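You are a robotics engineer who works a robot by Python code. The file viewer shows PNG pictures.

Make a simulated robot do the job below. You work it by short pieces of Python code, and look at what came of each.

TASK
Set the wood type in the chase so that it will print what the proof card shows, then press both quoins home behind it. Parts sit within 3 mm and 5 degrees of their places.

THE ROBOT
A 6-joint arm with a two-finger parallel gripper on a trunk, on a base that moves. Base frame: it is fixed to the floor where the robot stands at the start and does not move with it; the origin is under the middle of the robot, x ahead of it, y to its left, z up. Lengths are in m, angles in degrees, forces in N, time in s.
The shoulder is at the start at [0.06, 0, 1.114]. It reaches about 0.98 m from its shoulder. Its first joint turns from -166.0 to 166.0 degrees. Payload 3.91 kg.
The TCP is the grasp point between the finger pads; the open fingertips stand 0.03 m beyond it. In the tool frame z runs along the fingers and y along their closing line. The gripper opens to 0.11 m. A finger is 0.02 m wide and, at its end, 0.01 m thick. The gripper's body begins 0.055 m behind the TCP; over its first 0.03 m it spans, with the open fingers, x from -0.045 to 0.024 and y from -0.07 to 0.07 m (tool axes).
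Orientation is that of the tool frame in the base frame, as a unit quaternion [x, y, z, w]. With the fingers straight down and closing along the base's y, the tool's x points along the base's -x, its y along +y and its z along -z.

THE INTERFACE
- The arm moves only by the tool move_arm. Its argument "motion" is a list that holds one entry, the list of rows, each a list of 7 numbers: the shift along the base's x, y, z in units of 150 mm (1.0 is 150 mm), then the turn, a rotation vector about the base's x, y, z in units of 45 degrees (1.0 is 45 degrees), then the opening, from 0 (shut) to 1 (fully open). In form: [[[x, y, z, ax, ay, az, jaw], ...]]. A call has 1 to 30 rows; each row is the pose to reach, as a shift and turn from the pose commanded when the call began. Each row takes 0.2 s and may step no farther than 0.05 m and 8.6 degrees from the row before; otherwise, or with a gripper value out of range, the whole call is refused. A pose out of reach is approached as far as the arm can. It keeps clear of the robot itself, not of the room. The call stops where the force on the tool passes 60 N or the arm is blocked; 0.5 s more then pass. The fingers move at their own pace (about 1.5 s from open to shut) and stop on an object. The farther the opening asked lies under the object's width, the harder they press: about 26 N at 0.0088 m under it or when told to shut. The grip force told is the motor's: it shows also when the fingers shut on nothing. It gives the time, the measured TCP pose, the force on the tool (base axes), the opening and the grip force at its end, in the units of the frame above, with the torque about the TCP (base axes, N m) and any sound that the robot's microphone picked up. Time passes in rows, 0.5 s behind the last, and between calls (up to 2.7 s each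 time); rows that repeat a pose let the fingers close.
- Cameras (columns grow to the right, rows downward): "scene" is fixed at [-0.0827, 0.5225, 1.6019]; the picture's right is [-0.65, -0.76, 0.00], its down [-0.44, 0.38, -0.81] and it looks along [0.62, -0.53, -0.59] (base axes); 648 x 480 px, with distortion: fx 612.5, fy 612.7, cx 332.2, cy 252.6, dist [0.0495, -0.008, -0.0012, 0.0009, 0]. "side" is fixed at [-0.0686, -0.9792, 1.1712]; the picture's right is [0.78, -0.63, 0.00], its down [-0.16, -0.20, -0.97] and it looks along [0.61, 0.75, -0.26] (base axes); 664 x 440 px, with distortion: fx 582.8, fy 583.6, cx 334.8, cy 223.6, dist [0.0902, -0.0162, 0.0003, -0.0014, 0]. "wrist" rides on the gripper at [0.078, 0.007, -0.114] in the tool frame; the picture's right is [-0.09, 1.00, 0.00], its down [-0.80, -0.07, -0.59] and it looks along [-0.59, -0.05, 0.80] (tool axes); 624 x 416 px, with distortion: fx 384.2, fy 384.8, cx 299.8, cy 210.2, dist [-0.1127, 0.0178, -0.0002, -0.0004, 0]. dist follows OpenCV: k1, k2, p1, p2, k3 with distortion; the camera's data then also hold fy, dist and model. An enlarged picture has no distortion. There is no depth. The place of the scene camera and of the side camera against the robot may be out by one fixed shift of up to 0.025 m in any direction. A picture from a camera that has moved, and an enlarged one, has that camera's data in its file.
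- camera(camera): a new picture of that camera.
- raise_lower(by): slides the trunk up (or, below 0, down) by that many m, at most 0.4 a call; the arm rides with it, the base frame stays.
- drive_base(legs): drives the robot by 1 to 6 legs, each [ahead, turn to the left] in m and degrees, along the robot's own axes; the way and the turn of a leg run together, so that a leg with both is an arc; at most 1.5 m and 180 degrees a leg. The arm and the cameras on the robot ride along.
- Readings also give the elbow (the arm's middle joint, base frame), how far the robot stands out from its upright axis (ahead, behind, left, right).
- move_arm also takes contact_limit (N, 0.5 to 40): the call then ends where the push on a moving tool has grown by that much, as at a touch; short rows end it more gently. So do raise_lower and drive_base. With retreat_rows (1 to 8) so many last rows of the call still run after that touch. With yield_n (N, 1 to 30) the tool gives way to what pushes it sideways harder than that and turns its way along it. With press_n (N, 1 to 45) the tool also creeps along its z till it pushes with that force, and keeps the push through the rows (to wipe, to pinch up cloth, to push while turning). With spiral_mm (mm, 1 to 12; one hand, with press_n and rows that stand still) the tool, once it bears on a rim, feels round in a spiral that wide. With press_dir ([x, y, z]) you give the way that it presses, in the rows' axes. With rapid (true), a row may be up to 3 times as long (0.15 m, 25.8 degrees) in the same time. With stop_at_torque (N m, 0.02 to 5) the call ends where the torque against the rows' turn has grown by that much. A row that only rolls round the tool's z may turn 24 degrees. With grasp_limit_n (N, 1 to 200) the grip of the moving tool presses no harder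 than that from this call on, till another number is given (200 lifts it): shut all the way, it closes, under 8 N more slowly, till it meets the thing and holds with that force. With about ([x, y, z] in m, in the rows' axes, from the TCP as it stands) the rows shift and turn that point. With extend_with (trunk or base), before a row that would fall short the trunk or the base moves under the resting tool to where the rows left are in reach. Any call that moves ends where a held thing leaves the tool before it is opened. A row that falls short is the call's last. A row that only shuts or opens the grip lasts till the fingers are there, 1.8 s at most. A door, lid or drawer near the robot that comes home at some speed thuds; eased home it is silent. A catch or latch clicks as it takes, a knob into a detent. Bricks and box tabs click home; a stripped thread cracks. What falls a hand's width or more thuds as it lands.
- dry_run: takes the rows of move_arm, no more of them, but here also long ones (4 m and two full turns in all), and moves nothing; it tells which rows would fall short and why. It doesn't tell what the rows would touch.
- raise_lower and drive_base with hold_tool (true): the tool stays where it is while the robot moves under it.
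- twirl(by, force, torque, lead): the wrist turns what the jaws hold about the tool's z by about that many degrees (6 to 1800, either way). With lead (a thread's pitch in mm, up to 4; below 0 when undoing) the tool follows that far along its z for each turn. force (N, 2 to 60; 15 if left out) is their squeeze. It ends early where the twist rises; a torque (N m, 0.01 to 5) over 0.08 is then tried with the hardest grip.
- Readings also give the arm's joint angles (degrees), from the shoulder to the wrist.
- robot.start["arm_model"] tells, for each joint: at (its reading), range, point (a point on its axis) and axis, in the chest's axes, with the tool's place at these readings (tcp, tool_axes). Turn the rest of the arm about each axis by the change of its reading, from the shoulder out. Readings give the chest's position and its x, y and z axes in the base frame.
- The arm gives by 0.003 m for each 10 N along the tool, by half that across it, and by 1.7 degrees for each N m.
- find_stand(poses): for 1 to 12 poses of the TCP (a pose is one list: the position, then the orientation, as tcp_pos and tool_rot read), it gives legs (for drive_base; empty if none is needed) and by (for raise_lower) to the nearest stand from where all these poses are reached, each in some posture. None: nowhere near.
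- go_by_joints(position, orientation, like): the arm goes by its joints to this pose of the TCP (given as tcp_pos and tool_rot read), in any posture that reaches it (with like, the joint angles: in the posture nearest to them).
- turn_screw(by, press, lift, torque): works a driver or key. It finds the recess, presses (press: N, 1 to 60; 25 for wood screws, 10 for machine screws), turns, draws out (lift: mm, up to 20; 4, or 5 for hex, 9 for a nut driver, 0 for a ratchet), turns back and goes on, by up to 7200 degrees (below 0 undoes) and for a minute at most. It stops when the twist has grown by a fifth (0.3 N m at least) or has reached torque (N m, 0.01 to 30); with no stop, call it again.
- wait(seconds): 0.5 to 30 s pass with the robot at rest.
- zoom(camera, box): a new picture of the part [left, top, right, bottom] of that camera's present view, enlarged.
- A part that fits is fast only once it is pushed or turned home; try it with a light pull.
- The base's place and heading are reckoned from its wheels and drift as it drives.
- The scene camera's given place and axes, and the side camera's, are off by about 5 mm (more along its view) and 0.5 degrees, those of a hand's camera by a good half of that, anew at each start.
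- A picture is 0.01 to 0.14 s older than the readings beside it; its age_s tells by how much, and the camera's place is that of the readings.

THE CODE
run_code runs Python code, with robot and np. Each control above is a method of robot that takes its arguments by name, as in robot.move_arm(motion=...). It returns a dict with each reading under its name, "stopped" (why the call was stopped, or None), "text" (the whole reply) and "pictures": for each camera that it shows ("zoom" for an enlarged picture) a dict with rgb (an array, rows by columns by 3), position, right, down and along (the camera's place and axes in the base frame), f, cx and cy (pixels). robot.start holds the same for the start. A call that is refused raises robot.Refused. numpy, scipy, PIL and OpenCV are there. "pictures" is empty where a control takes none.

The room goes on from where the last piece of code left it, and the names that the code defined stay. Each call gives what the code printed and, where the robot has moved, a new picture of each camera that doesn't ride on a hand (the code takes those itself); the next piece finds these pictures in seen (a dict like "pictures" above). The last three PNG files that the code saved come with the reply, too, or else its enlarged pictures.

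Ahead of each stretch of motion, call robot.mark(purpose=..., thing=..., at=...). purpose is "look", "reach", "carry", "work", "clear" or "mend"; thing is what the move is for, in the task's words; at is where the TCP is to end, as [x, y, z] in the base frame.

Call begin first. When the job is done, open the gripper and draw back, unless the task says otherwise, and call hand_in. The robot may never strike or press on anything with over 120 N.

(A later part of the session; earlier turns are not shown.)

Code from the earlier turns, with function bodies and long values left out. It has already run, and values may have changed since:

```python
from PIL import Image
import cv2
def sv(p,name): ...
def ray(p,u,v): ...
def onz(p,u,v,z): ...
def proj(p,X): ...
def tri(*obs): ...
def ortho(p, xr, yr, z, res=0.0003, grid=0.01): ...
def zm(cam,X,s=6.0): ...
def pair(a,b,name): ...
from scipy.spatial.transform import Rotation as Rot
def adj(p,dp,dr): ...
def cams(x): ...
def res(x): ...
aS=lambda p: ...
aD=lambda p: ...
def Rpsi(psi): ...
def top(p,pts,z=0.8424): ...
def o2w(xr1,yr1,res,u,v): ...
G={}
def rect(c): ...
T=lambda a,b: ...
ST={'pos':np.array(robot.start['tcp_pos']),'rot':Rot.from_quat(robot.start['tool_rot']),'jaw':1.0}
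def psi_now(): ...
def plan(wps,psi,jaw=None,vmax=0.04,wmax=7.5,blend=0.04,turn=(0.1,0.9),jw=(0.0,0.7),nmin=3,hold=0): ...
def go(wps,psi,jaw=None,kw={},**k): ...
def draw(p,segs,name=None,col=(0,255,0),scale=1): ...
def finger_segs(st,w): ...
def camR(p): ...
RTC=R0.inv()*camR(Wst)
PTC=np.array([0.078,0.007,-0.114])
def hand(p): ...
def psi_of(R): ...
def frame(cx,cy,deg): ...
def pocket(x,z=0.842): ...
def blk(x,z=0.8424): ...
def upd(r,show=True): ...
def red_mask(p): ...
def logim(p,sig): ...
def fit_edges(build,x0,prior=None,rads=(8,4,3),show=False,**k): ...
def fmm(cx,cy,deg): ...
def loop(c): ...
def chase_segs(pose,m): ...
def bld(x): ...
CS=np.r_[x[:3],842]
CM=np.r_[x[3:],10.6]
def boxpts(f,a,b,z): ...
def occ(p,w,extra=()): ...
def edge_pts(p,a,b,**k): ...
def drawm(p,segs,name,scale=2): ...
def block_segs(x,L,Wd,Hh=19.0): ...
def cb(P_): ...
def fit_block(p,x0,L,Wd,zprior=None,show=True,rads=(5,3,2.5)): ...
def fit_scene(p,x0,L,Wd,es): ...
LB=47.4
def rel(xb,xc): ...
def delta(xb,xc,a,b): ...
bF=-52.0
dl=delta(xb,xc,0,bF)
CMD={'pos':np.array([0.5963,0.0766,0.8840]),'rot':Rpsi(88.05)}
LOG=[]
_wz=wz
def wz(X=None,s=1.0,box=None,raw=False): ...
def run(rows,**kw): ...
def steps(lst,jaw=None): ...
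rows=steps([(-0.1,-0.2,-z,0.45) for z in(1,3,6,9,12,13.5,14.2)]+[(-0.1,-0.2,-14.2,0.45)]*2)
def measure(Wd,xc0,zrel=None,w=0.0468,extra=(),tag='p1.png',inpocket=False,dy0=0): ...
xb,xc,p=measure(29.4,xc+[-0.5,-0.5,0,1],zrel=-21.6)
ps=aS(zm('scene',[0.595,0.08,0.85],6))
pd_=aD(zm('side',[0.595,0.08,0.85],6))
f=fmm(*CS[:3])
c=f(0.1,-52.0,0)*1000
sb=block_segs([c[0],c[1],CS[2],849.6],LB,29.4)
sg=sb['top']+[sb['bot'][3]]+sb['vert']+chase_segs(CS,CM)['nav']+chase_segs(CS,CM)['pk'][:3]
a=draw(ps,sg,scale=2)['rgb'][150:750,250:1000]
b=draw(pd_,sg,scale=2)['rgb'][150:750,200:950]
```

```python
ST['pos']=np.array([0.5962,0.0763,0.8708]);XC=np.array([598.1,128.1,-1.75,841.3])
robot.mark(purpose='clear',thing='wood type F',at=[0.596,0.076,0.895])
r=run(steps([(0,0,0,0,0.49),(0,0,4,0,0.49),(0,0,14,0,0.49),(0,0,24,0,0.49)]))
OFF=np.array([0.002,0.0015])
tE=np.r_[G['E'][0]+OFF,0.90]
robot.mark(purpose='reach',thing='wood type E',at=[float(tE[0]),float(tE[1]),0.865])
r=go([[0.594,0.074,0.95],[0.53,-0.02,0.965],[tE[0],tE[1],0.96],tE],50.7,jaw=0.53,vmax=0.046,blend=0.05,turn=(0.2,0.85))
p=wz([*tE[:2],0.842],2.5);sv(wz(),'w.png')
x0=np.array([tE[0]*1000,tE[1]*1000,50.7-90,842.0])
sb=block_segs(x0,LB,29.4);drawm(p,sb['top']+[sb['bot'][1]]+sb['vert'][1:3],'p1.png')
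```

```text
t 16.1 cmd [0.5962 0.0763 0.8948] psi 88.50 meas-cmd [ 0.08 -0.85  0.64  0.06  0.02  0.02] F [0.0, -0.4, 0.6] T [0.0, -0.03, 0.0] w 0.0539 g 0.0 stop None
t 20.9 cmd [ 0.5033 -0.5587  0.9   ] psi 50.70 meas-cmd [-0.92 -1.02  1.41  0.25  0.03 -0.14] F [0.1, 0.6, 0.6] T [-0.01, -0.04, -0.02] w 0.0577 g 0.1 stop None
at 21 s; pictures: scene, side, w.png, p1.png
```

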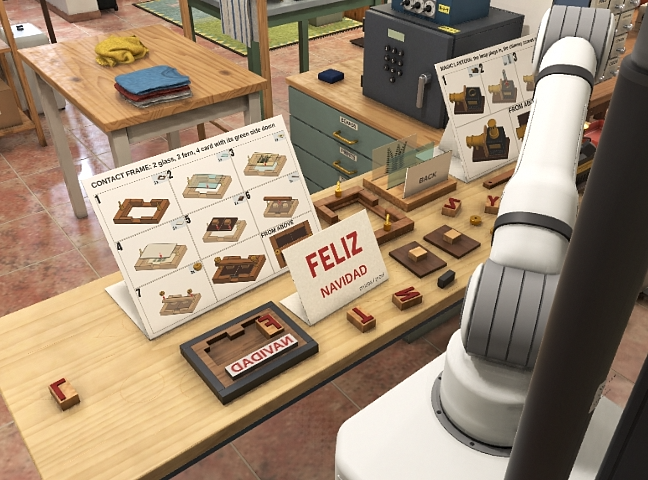

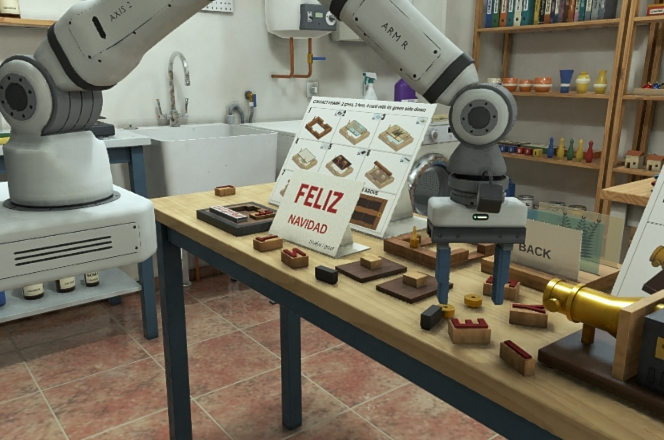

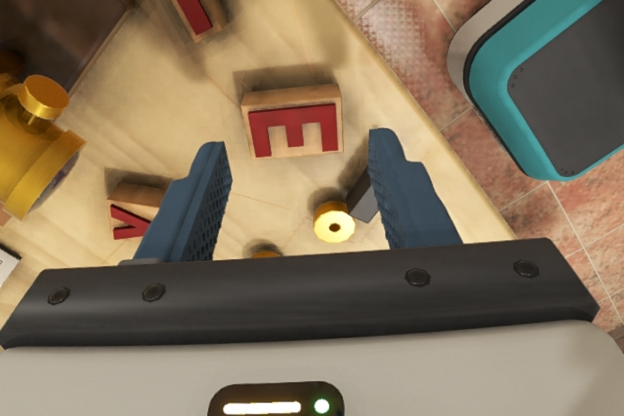

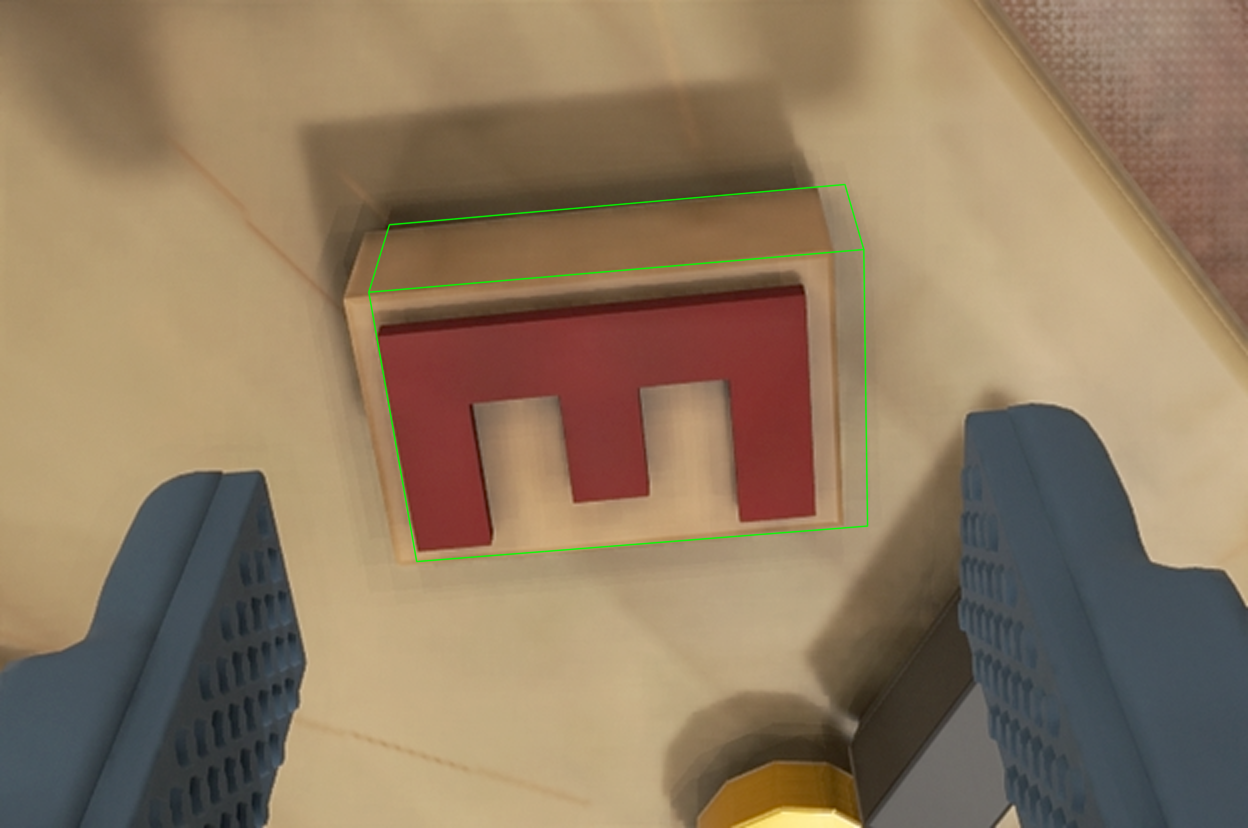

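```python
def locate(p,corners,Wd,z=842.0,L=None,sc=2.0,H=19):
    """corners as seen in the 2x picture: top-right, top-left, bottom-left, bottom-right of the top face"""
    L=L or LB
    c=np.array([onz(p,u/sc,v/sc,z/1000)[:2] for u,v in corners])*1000
    a=(c[1]+c[2]-c[0]-c[3]);x0=np.r_[c.mean(0),np.degrees(np.arctan2(a[1],a[0])),z]
    x=fit_block(p,x0,L,Wd,rads=(4,3,2.5));print(x0,'->',x)
    sb=block_segs(x[:4],*x[4:]);drawm(p,sb['top']+[sb['bot'][1]]+sb['vert'][1:3],'p1.png')
    return x
xE=locate(p,[(833,254),(345,297),(397,563),(843,523)],29.4)
```

```text
edge res [(4, -0.2), (11, 0.0), (10, 0.3), (12, 0.1), (12, 0.1), (12, 0.1)]
[ 505.1736 -560.189   -38.9004  842.    ] -> [ 505.4835 -560.1471  -38.5042  840.8788   47.4028   29.081    18.3908]
at 21 s; pictures: p1.png
```

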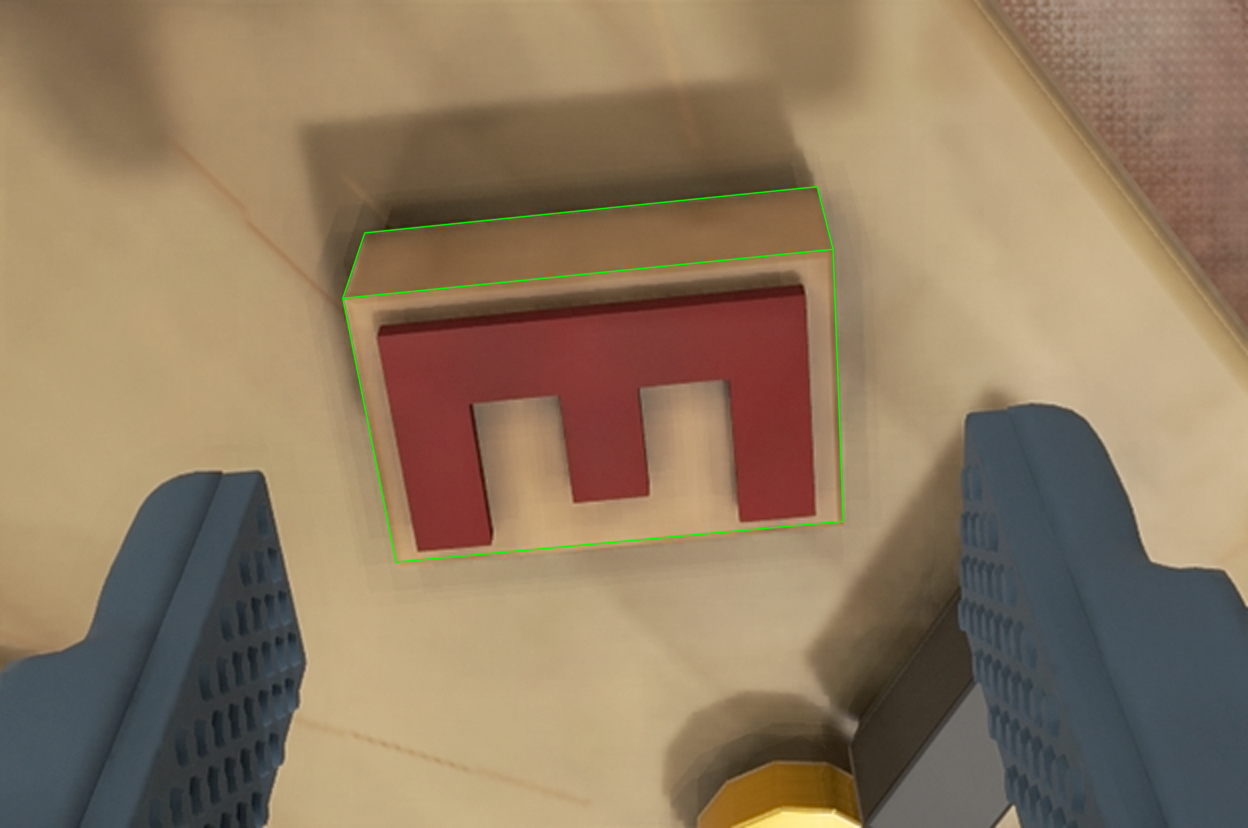

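```python
def grasp(x,zrel=-22.0,jaw=0.3,psi=None,off=(0,0)):
    f=fmm(*x[:3]);t=f(-0.35+off[0],0.25+off[1],x[3]-zrel)
    psi=x[2]+90.2 if psi is None else psi
    rows=plan([[t[0],t[1],t[2]+0.016],t],psi,vmax=0.013,turn=(0,0.6),blend=0.01)
    rows+=[rows[-1],rows[-1][:6]+[jaw]]
    return run(rows)
r=grasp(xE)
p=wz(ST['pos']-[0,0,0.035],2.2);drawm(p,[],'p1.png',1)
xb=fit_block(p,np.r_[xE[:3],ST['pos'][2]*1000-22],LB,29.4);print(xb,xb[:2]-ST['pos'][:2]*1000,xb[3]-ST['pos'][2]*1000)
```

```text
t 22.6 cmd [ 0.5054 -0.5597  0.8629] psi 51.70 meas-cmd [ 0.41 -2.    0.94  0.27  0.13 -0.18] F [0.1, 0.5, 0.2] T [-0.02, 0.02, 0.0] w 0.0469 g 25.7 stop None
edge res [(8, 0.6), (11, -0.1), (12, -0.2), (12, 0.1), (12, -0.3), (12, 0.1)]
[ 505.0318 -560.9214  -38.2601  842.0657   47.4028   28.5758   18.8894] [-0.3335 -1.1878] -20.813151582015053
at 23 s; pictures: scene, side, p1.png
```

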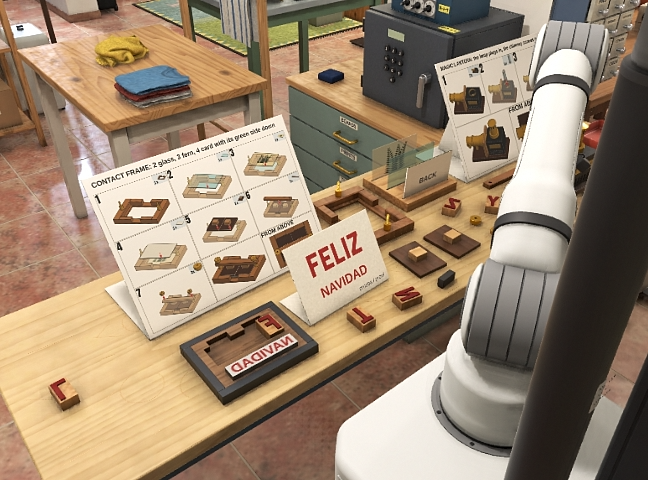

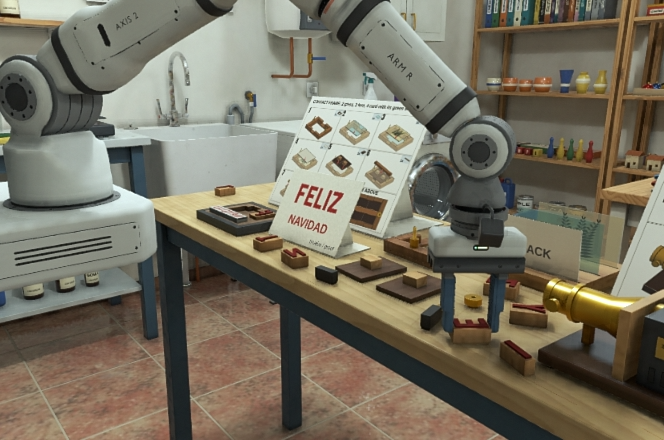

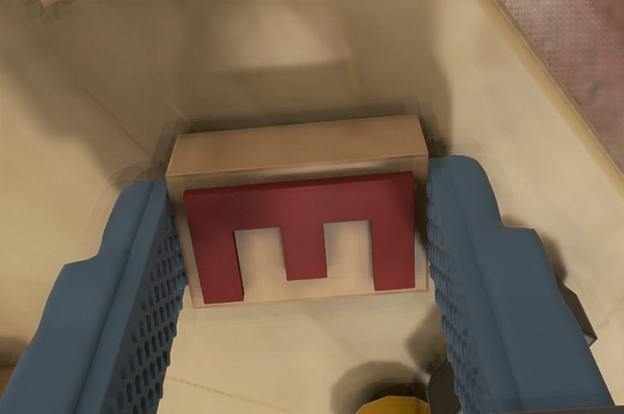

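```python
def chase_top(name='o1.png',z=0.8496):
    p=aS(robot.zoom(camera='scene',box=[192,298,300,378])['pictures']['zoom'])
    f=fmm(*CS[:3]);res=0.15
    A,B=np.meshgrid(np.arange(50,-40,-res),np.arange(85,-85,-res),indexing='ij')
    c,s_=np.cos(np.radians(CS[2])),np.sin(np.radians(CS[2]))
    P=np.stack([CS[0]+c*A-s_*B,CS[1]+s_*A+c*B,np.full(A.shape,z*1000)],-1).reshape(-1,3)/1000
    uv=proj(p,P).astype(np.float32).reshape(A.shape+(2,))
    im=np.ascontiguousarray(cv2.remap(np.asarray(p['rgb']).astype(np.uint8),uv[...,0],uv[...,1],cv2.INTER_CUBIC))
    for b in range(-80,81,10):
        u=int(round((85-b)/res));cv2.line(im,(u,0),(u,10),(0,255,255),1);cv2.putText(im,str(b),(u-10,22),0,0.35,(0,255,255),1)
    for a in range(-30,50,10):
        v=int(round((50-a)/res));cv2.line(im,(0,v),(10,v),(0,255,255),1);cv2.putText(im,str(a),(12,v+4),0,0.35,(0,255,255),1)
    Image.fromarray(im).save(name);return p
ps=chase_top()
tE2=fmm(*XC[:3])(-0.35,-22.2+0.5,887.0)
robot.mark(purpose='carry',thing='wood type E',at=[float(tE2[0]),float(tE2[1]),0.871])
r=go([[0.5054,-0.5597,0.955],[0.53,-0.02,0.96],[tE2[0],tE2[1],0.945],tE2],88.5,vmax=0.044,blend=0.05,turn=(0.15,0.8))
def placed(b,Wd,xc=None):
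    xc=XC if xc is None else xc
    return boxpts(fmm(*xc[:3]),(-24.5,24.5),(b-Wd/2-.5,b+Wd/2+.5),(xc[3],xc[3]+11))
xb,xc,p=measure(29.4,XC,extra=[placed(-52.1,29.4)],dy0=-0.7)
```

```text
t 28.0 cmd [0.5971 0.1064 0.887 ] psi 88.50 meas-cmd [ 0.55 -0.52  1.05  0.17  0.17 -0.2 ] F [0.6, -0.2, 0.1] T [0.01, -0.03, -0.03] w 0.0469 g 26.0 stop None
edge res [(11, 0.1), (12, 0.0), (12, -0.0), (12, 0.1), (12, -0.1), (12, 0.1)]
edge res [(2, 0.4), None, None, (23, -0.0), (20, -0.3), None, (1, -0.1), None, None, None, None, None, None, (10, 0.7), None, (9, 0.2)]
block [597.5056 105.4903  -1.3914 866.2886  47.4021  29.2647  16.7756] rel hand [ 0.4182 -0.9305] -20.71137390127933 
chase [598.0579 128.721   -1.7172 841.6754] 
rel a,b,deg,gap [  0.1442 -23.2368   0.3258   5.6132]
at 28 s; pictures: scene, side, o1.png, p1.png
```

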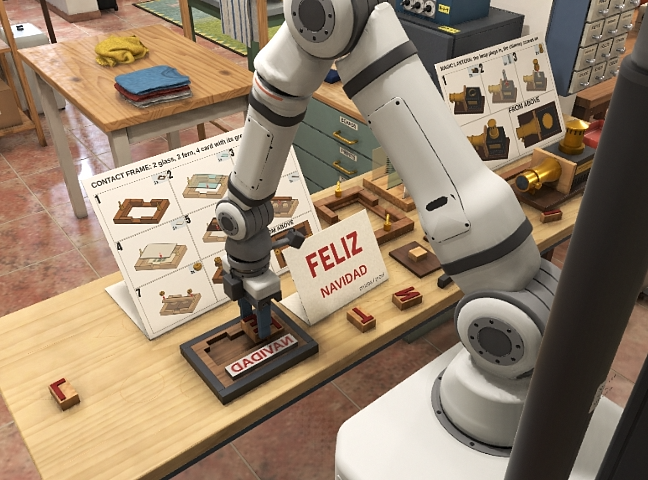

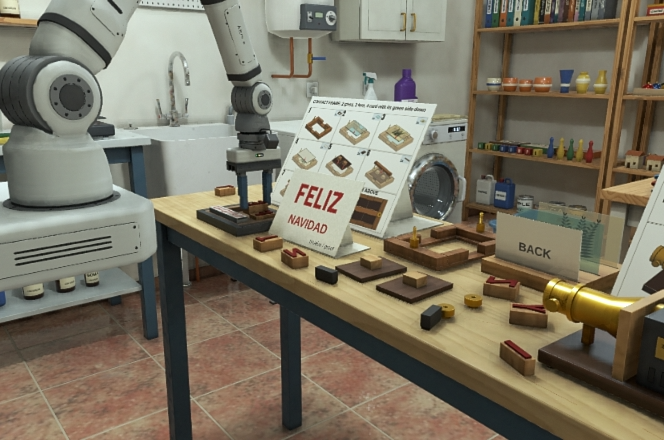

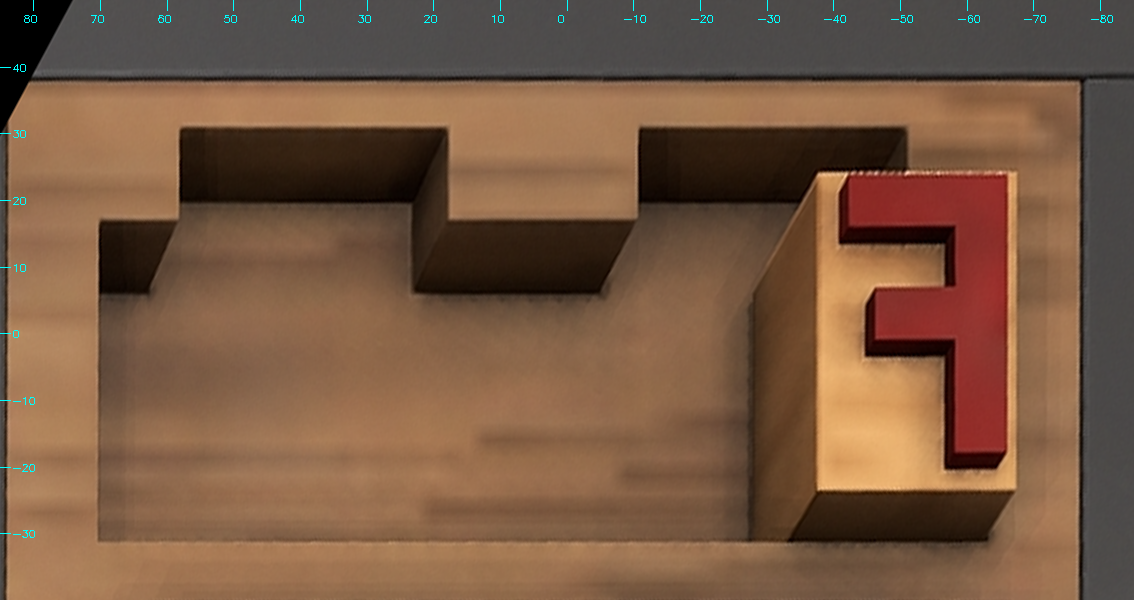

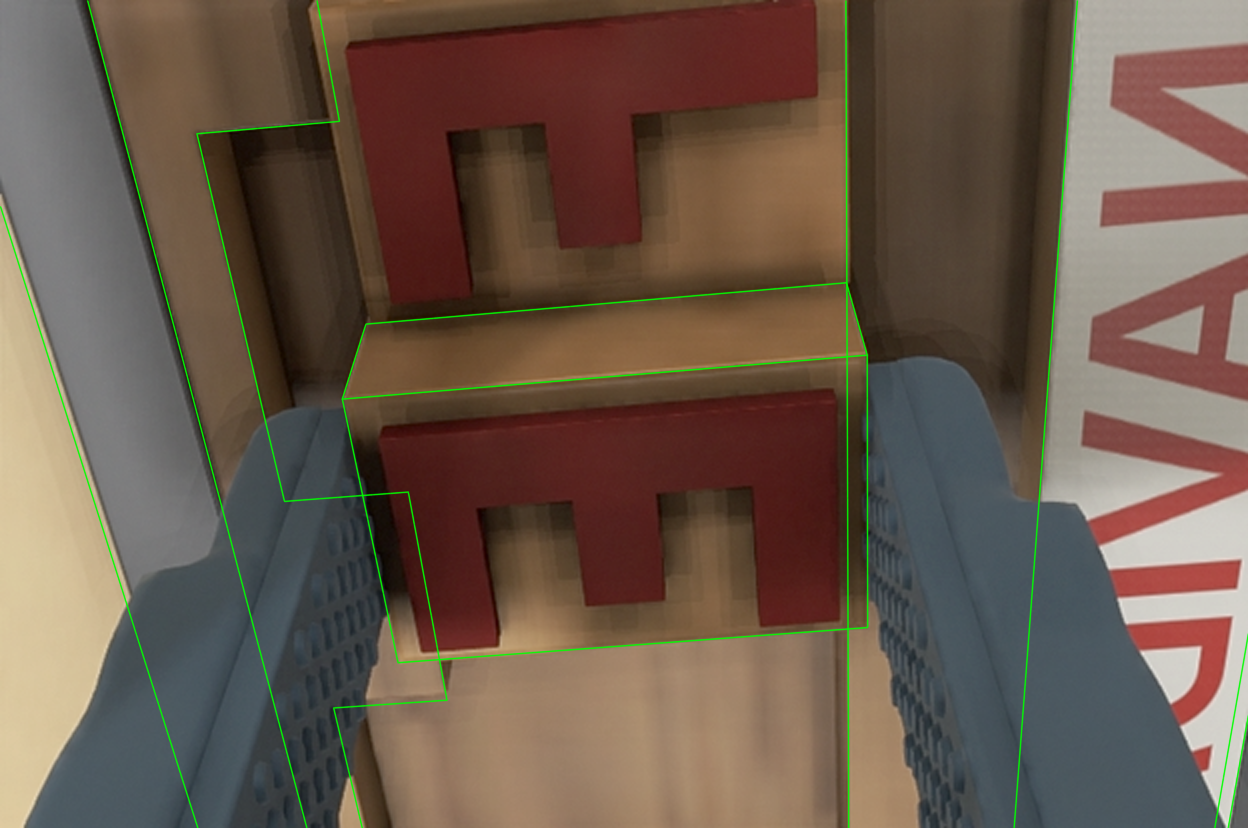

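```python
ps=aS(zm('scene',[0.595,0.10,0.85],6));pd_=aD(zm('side',[0.595,0.10,0.85],6))
def cblock(a,b,z,Wd,L=LB,pose=None):
    pose=CS if pose is None else pose
    c=fmm(*pose[:3])(a,b,0)*1000;return block_segs([c[0],c[1],pose[2],z],L,Wd)
s1=cblock(0.3,-52.2,849.6,29.4);s2=cblock(0.14,-22.8,842+19+5.3,29.4)
sg=s1['top']+s2['top']+s2['bot']+s2['vert']
a=draw(ps,sg,scale=2)['rgb'][150:750,250:1000];b=draw(pd_,sg,scale=2)['rgb'][150:750,250:1000]
Image.fromarray(np.hstack([a,b])).save('p2.png')
a=draw(ps,[],scale=2)['rgb'][150:750,250:1000];b=draw(pd_,[],scale=2)['rgb'][150:750,250:1000]
Image.fromarray(np.hstack([a,b])).save('p3.png')
pz=wz(fmm(*xc[:3])(0,-42,850),3.2)
s1=cblock(0.3,-52.2,xc[3]+7.6,29.4,pose=xc);drawm(pz,[s1['top'][0],s1['top'][1],s1['top'][2]],'p1.png')
```

```text
at 28 s; pictures: p2.png, p3.png, p1.png
```

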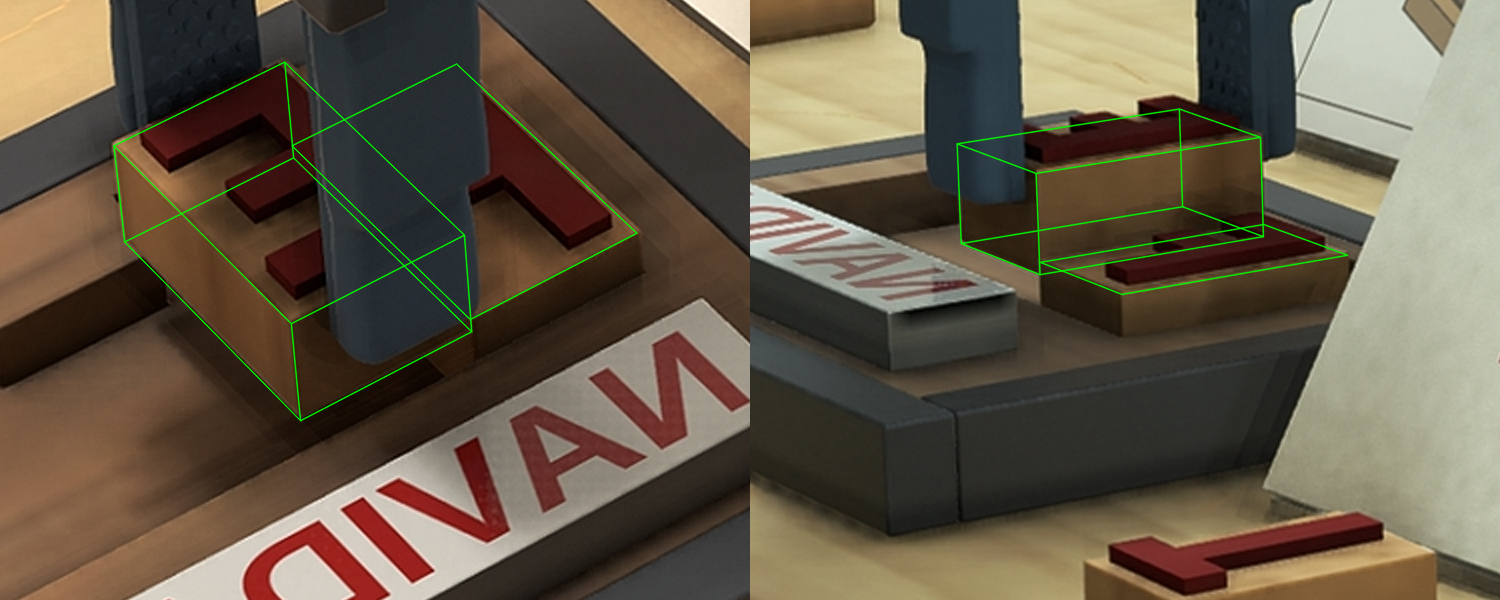

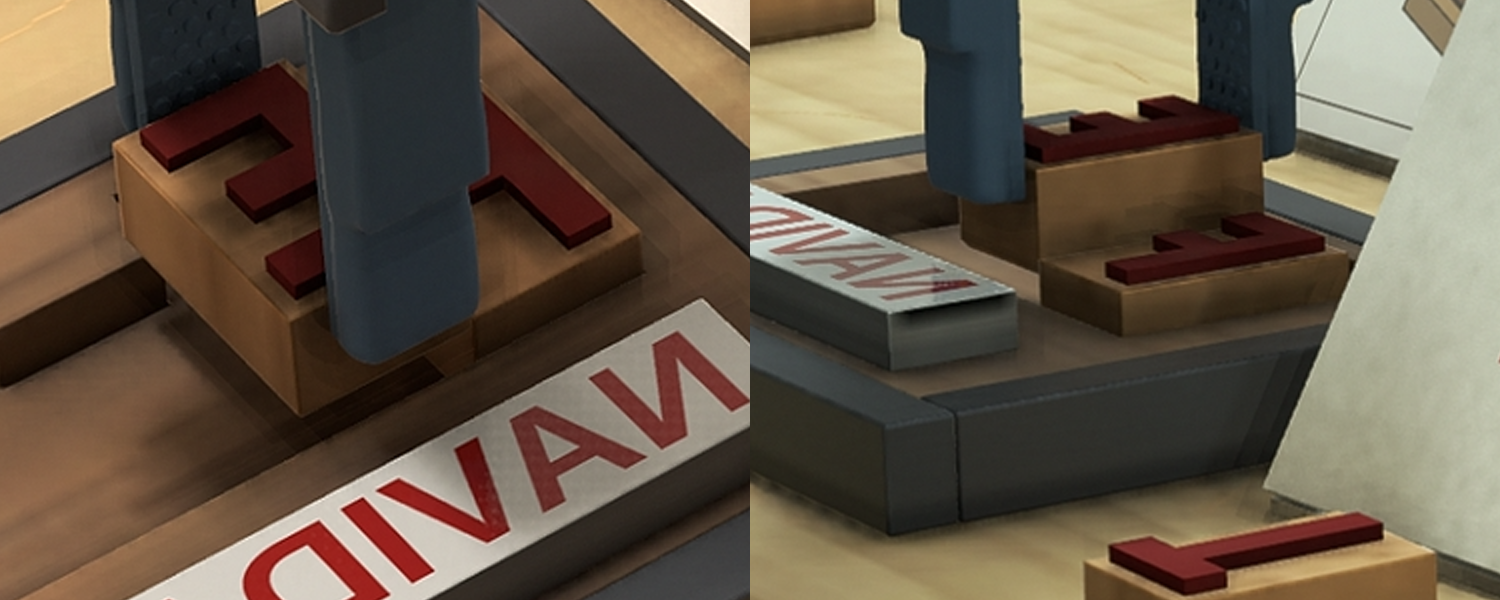

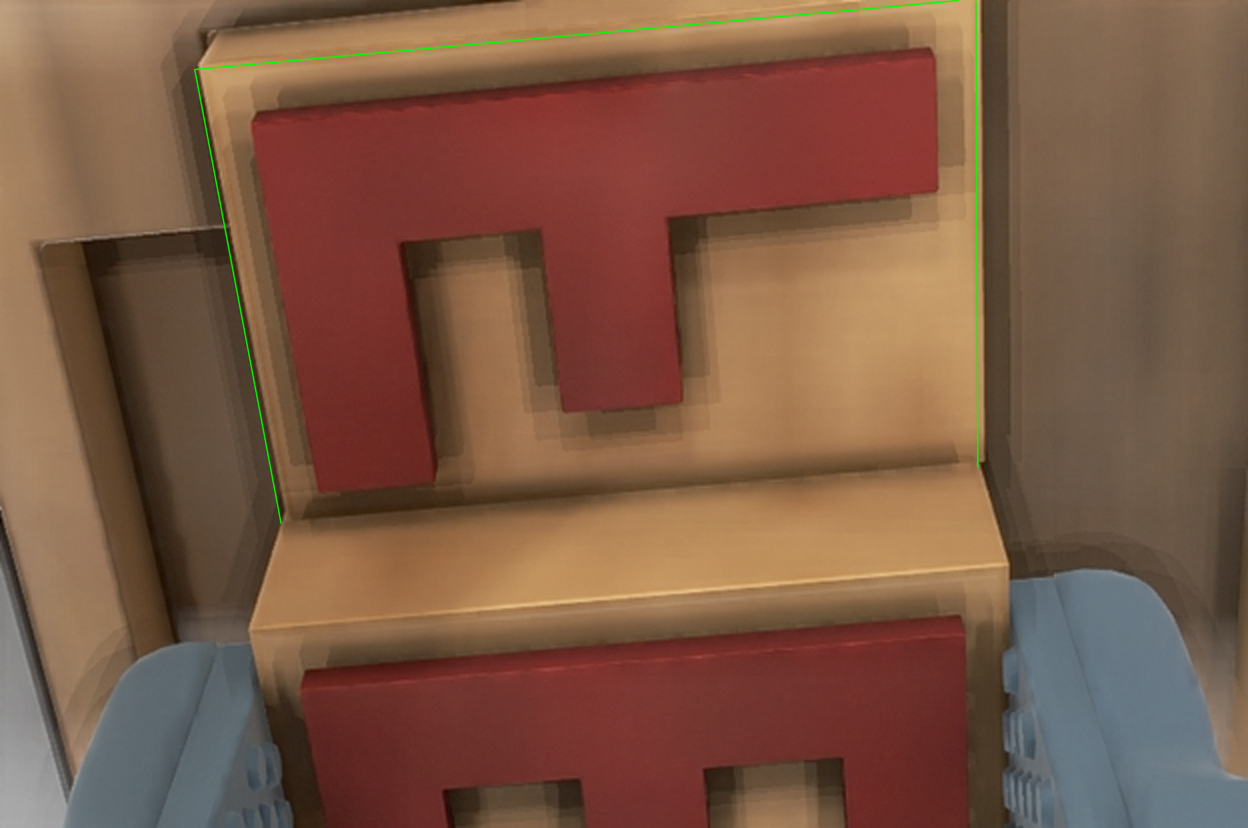

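```python
def lower(dx,dy,dz,dpsi,lim=7):
    zs=[1.0]+list(np.arange(4,dz-2.0,3.5))+[dz-1.5,dz-0.4,dz]
    rows=steps([(dx,dy,-z,dpsi) for z in zs]+[(dx,dy,-dz,dpsi)]*2)
    return run(rows,contact_limit=lim)
r=lower(-0.1,0.25,16.7,-0.25)
xb,xc,p=measure(29.4,xc,zrel=-20.9,extra=[placed(-52.1,29.4)],dy0=-0.9)
```

```text
t 30.1 cmd [0.597  0.1067 0.8703] psi 88.25 meas-cmd [ 0.48 -0.6   1.71  0.25  0.14  0.05] F [0.0, -0.6, -0.2] T [0.0, -0.01, -0.02] w 0.0469 g 25.8 stop None
edge res [(12, -0.1), (12, -0.1), (12, -0.1), (5, -0.3), (5, 0.1), (5, -0.1)]
edge res [None, None, None, (21, -0.1), (18, -0.3), None, (7, -0.3), None, None, None, None, None, None, (10, 1.2), (6, -0.2), (7, 0.1)]
block [597.4481 105.6547  -1.3311 849.403   47.4056  29.767   20.6487] rel hand [ 0.4606 -1.0162] -20.89696390647623 
chase [598.0517 128.6912  -1.8064 841.1699] 
rel a,b,deg,gap [  0.1228 -23.0441   0.4753 -10.7669]
at 30 s; pictures: scene, side, p1.png
```

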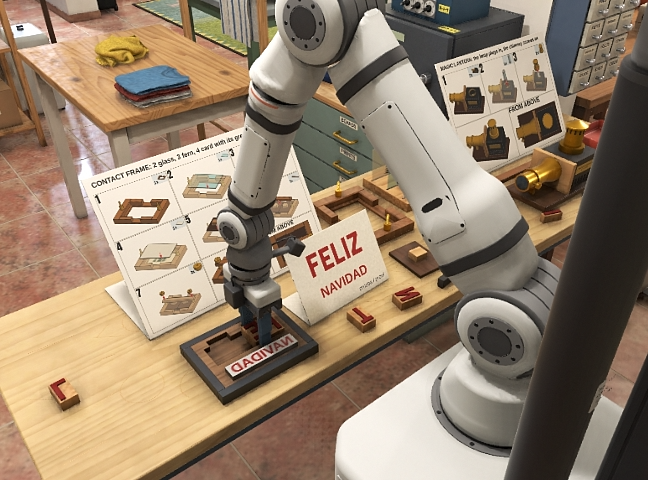

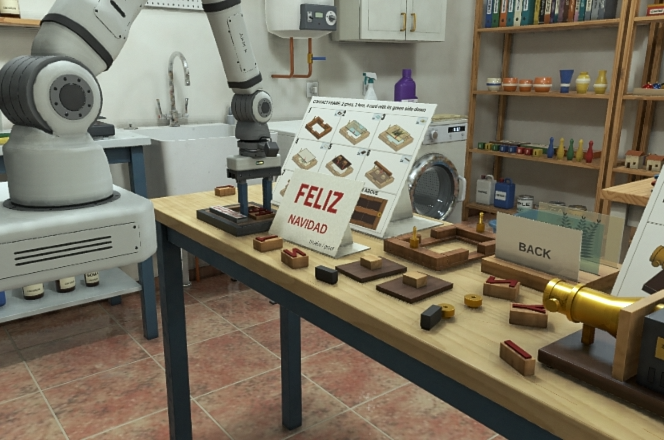

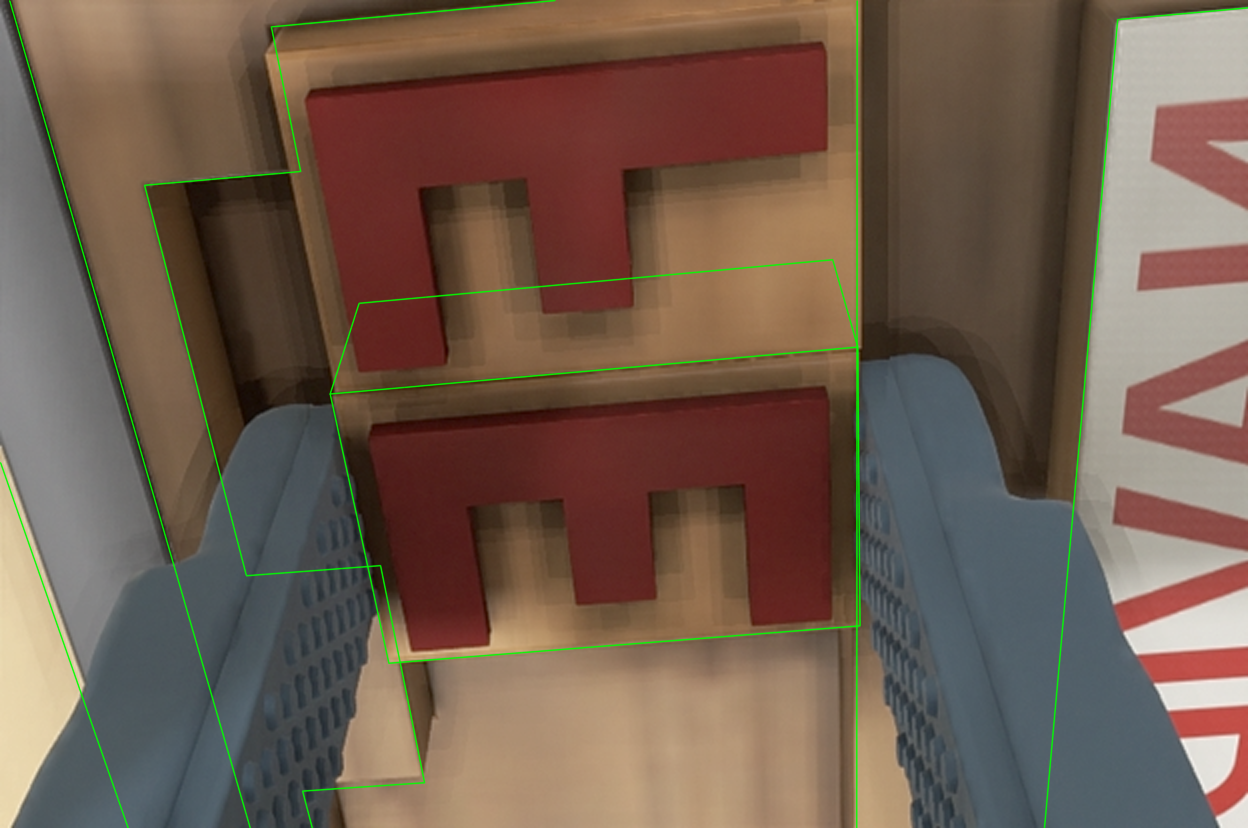

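```python
def release(down=0.0):
    return run(steps([(0,0,-down,0),(0,0,-down,0,0.49),(0,0,4,0,0.49),(0,0,14,0,0.49),(0,0,24,0,0.49)][0 if down else 1:]))
robot.mark(purpose='clear',thing='wood type E',at=[0.597,0.107,0.894])
r=release(0.4)
XC=np.array([598.05,128.6,-1.77,841.4])
tL=np.r_[G['L'][0]+[0.0035,0.002],0.90]
robot.mark(purpose='reach',thing='wood type L',at=[float(tL[0]),float(tL[1]),0.864])
rows=plan([[0.595,0.125,0.95],[0.66,0.38,0.95],tL],-88.0,jaw=0.55,vmax=0.04,wmax=8.5,blend=0.05,turn=(0.06,0.97));print(len(rows))
r=run(rows)
p=wz([*tL[:2],0.842],2.5)
ps=chase_top()
drawm(p,[],'p1.png')
```

```text
t 31.8 cmd [0.597  0.1067 0.8943] psi 88.25 meas-cmd [-0.31 -0.24  0.72  0.2   0.13  0.12] F [0.0, -0.2, 0.6] T [-0.01, 0.03, 0.0] w 0.054 g 0.0 stop None
27
t 37.4 cmd [0.69   0.4086 0.9   ] psi -88.00 meas-cmd [ 0.32 -0.54  1.25 -0.28  0.05  0.13] F [-0.2, -0.8, 0.8] T [0.01, -0.04, -0.02] w 0.0605 g 0.1 stop None
at 37 s; pictures: scene, side, o1.png, p1.png
```

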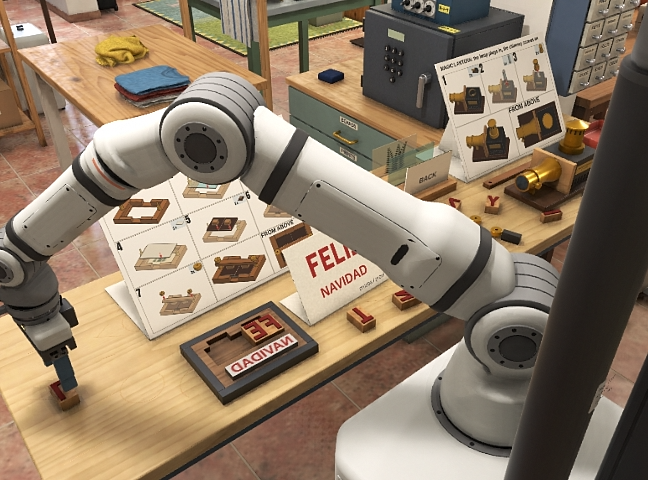

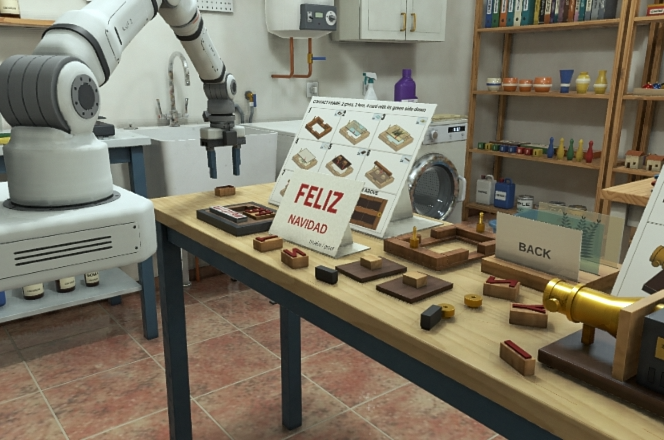

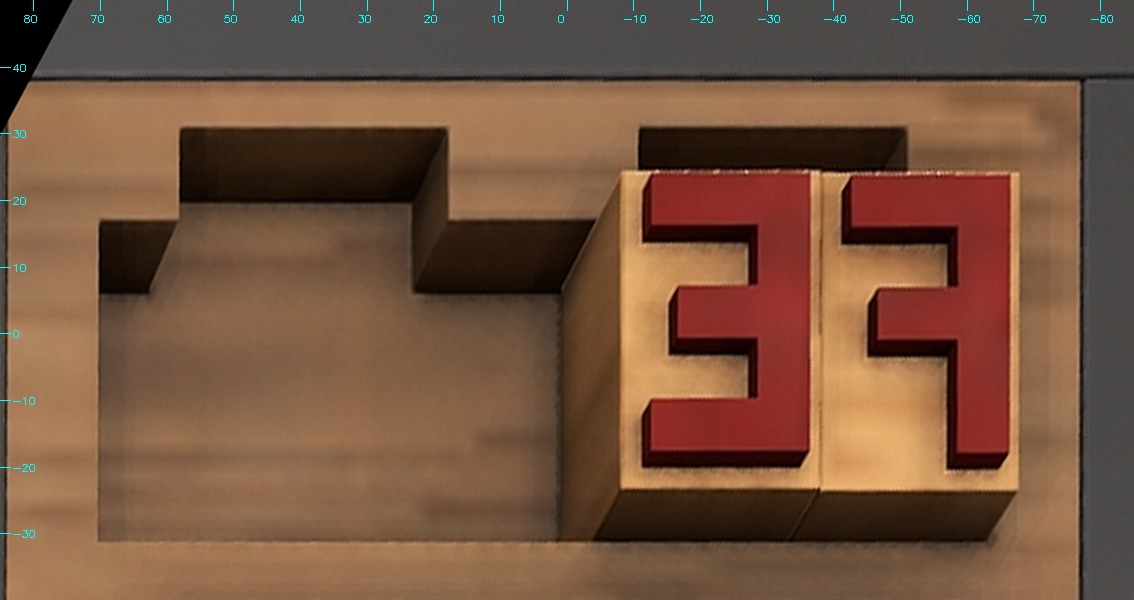

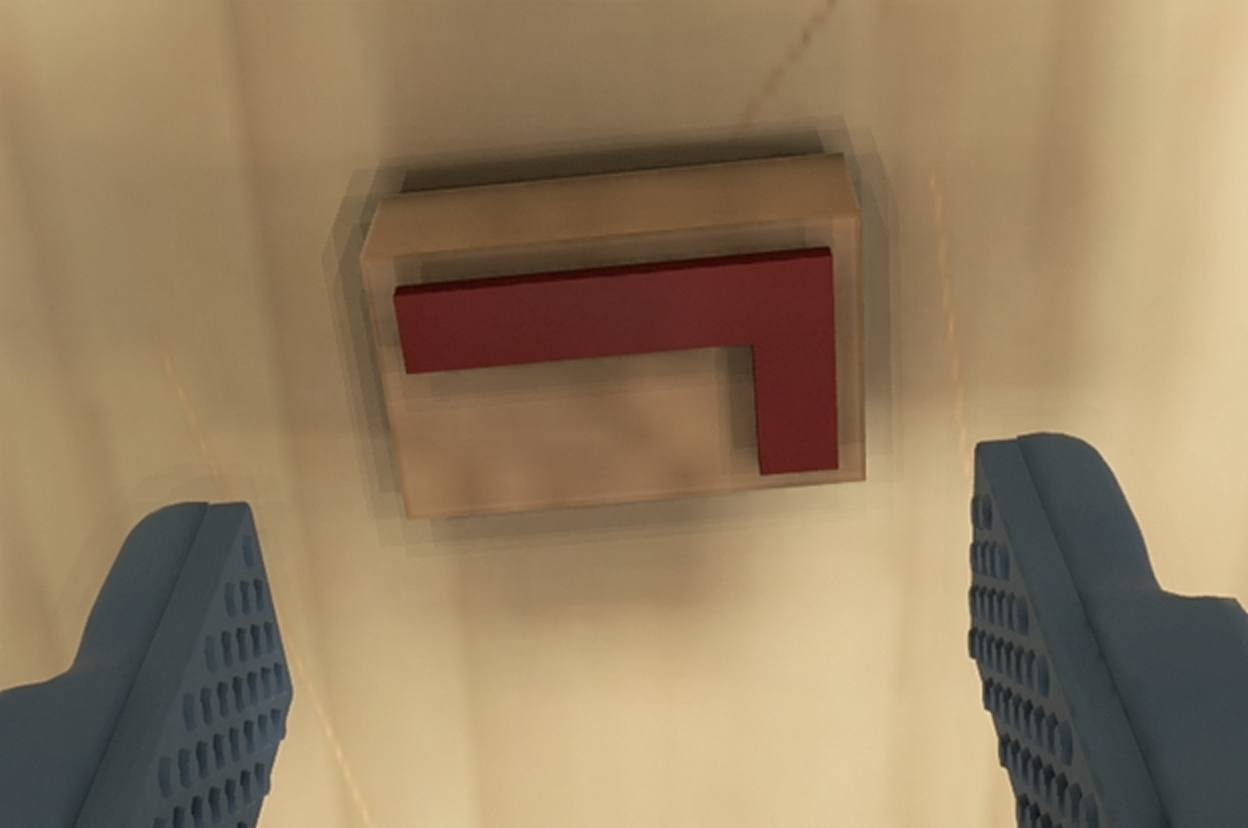

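```python
xL=locate(p,[(861,212),(361,260),(408,519),(865,480)],27.4)
if xL[2]>0:xL[2]-=360
print(xL)
```

```text
edge res [(10, -0.1), (12, -0.1), (12, -0.1), (12, -0.1), (12, 0.1), (12, 0.1)]
[ 690.165   415.8352 -177.638   842.    ] -> [ 690.0068  415.7183 -177.7829  841.4528   47.4      27.4121   18.8769]
[ 690.0068  415.7183 -177.7829  841.4528   47.4      27.4121   18.8769]
at 37 s; pictures: p1.png
```

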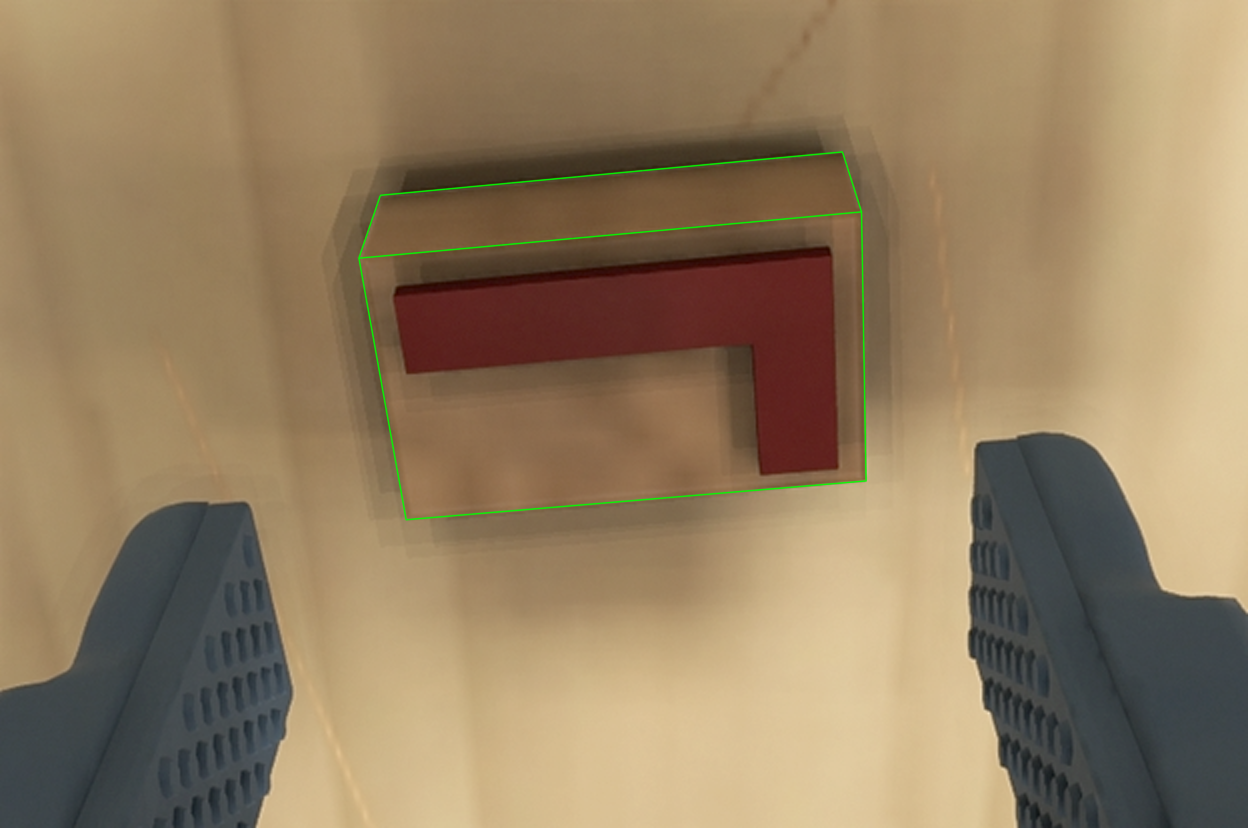

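```python
r=grasp(xL)
def inhand(x,Wd):
    p=wz(ST['pos']-[0,0,0.035],2.2)
    xb=fit_block(p,np.r_[x[:3],ST['pos'][2]*1000-21.5],LB,Wd,rads=(8,5,3,2.5))
    d_=Rot.from_euler('z',90-psi_now(),degrees=True).apply([*(xb[:2]-ST['pos'][:2]*1000),0])
    sb=block_segs(xb[:4],*xb[4:]);drawm(p,sb['top']+[sb['bot'][1]]+sb['vert'][1:3],'p2.png',1.5)
    o=np.array([d_[0],d_[1],xb[3]-ST['pos'][2]*1000,xb[2]-psi_now()+90]);print(xb,'in hand',o);return o
oL=inhand(xL,27.4)
assert 0.046<r['gripper_width']<0.048 and abs(oL[1])<2
bL=6.0
t=fmm(*XC[:3])(-oL[0],bL-oL[1],895.0)
robot.mark(purpose='carry',thing='wood type L',at=[float(t[0]),float(t[1]),0.870])
rows=plan([[0.688,0.412,0.945],[0.61,0.17,0.945],[t[0],t[1],0.925],t],88.3,vmax=0.04,wmax=8.5,blend=0.04,turn=(0.08,0.95));print(len(rows))
r=run(rows)
xb,xc,p=measure(27.4,XC,extra=[placed(-37.7,59)],dy0=oL[1])
```

```text
t 39.2 cmd [0.6904 0.4155 0.8635] psi -87.58 meas-cmd [-0.54  0.16  0.03 -0.26  0.06 -0.24] F [0.3, -0.3, 0.6] T [0.03, -0.02, 0.02] w 0.0469 g 25.9 stop None
edge res [(10, 0.6), (12, 0.1), (12, 0.2), (12, 0.0), (12, -0.6), (12, 0.0)]
[ 689.8931  415.0204 -177.4395  841.2056   47.3991   27.4918   18.7586] in hand [  0.4921   0.4413 -22.2471   0.1434]
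28
t 45.1 cmd [0.5977 0.1342 0.895 ] psi 88.30 meas-cmd [ 0.48 -0.41  0.71 -0.04  0.09 -0.29] F [0.1, 0.7, -0.4] T [0.0, 0.01, 0.0] w 0.0468 g 25.5 stop None
edge res [(11, 0.7), (12, 0.1), (12, -0.1), (12, 0.0), (12, -0.3), (12, 0.0)]
edge res [(2, 1.3), None, None, None, (16, -0.3), (23, 0.1), None, None, None, None, None, None, None, (9, 1.0), None, (11, 0.1)]
block [598.219  134.5373  -1.6539 872.8792  47.4009  27.334   18.9449] rel hand [0.4892 0.3661] -22.120758900818487 
chase [598.044  128.5607  -1.425  841.5059] 
rel a,b,deg,gap [ 0.0263  5.9791 -0.2289 12.3734]
at 45 s; pictures: scene, side, p2.png, p1.png
```

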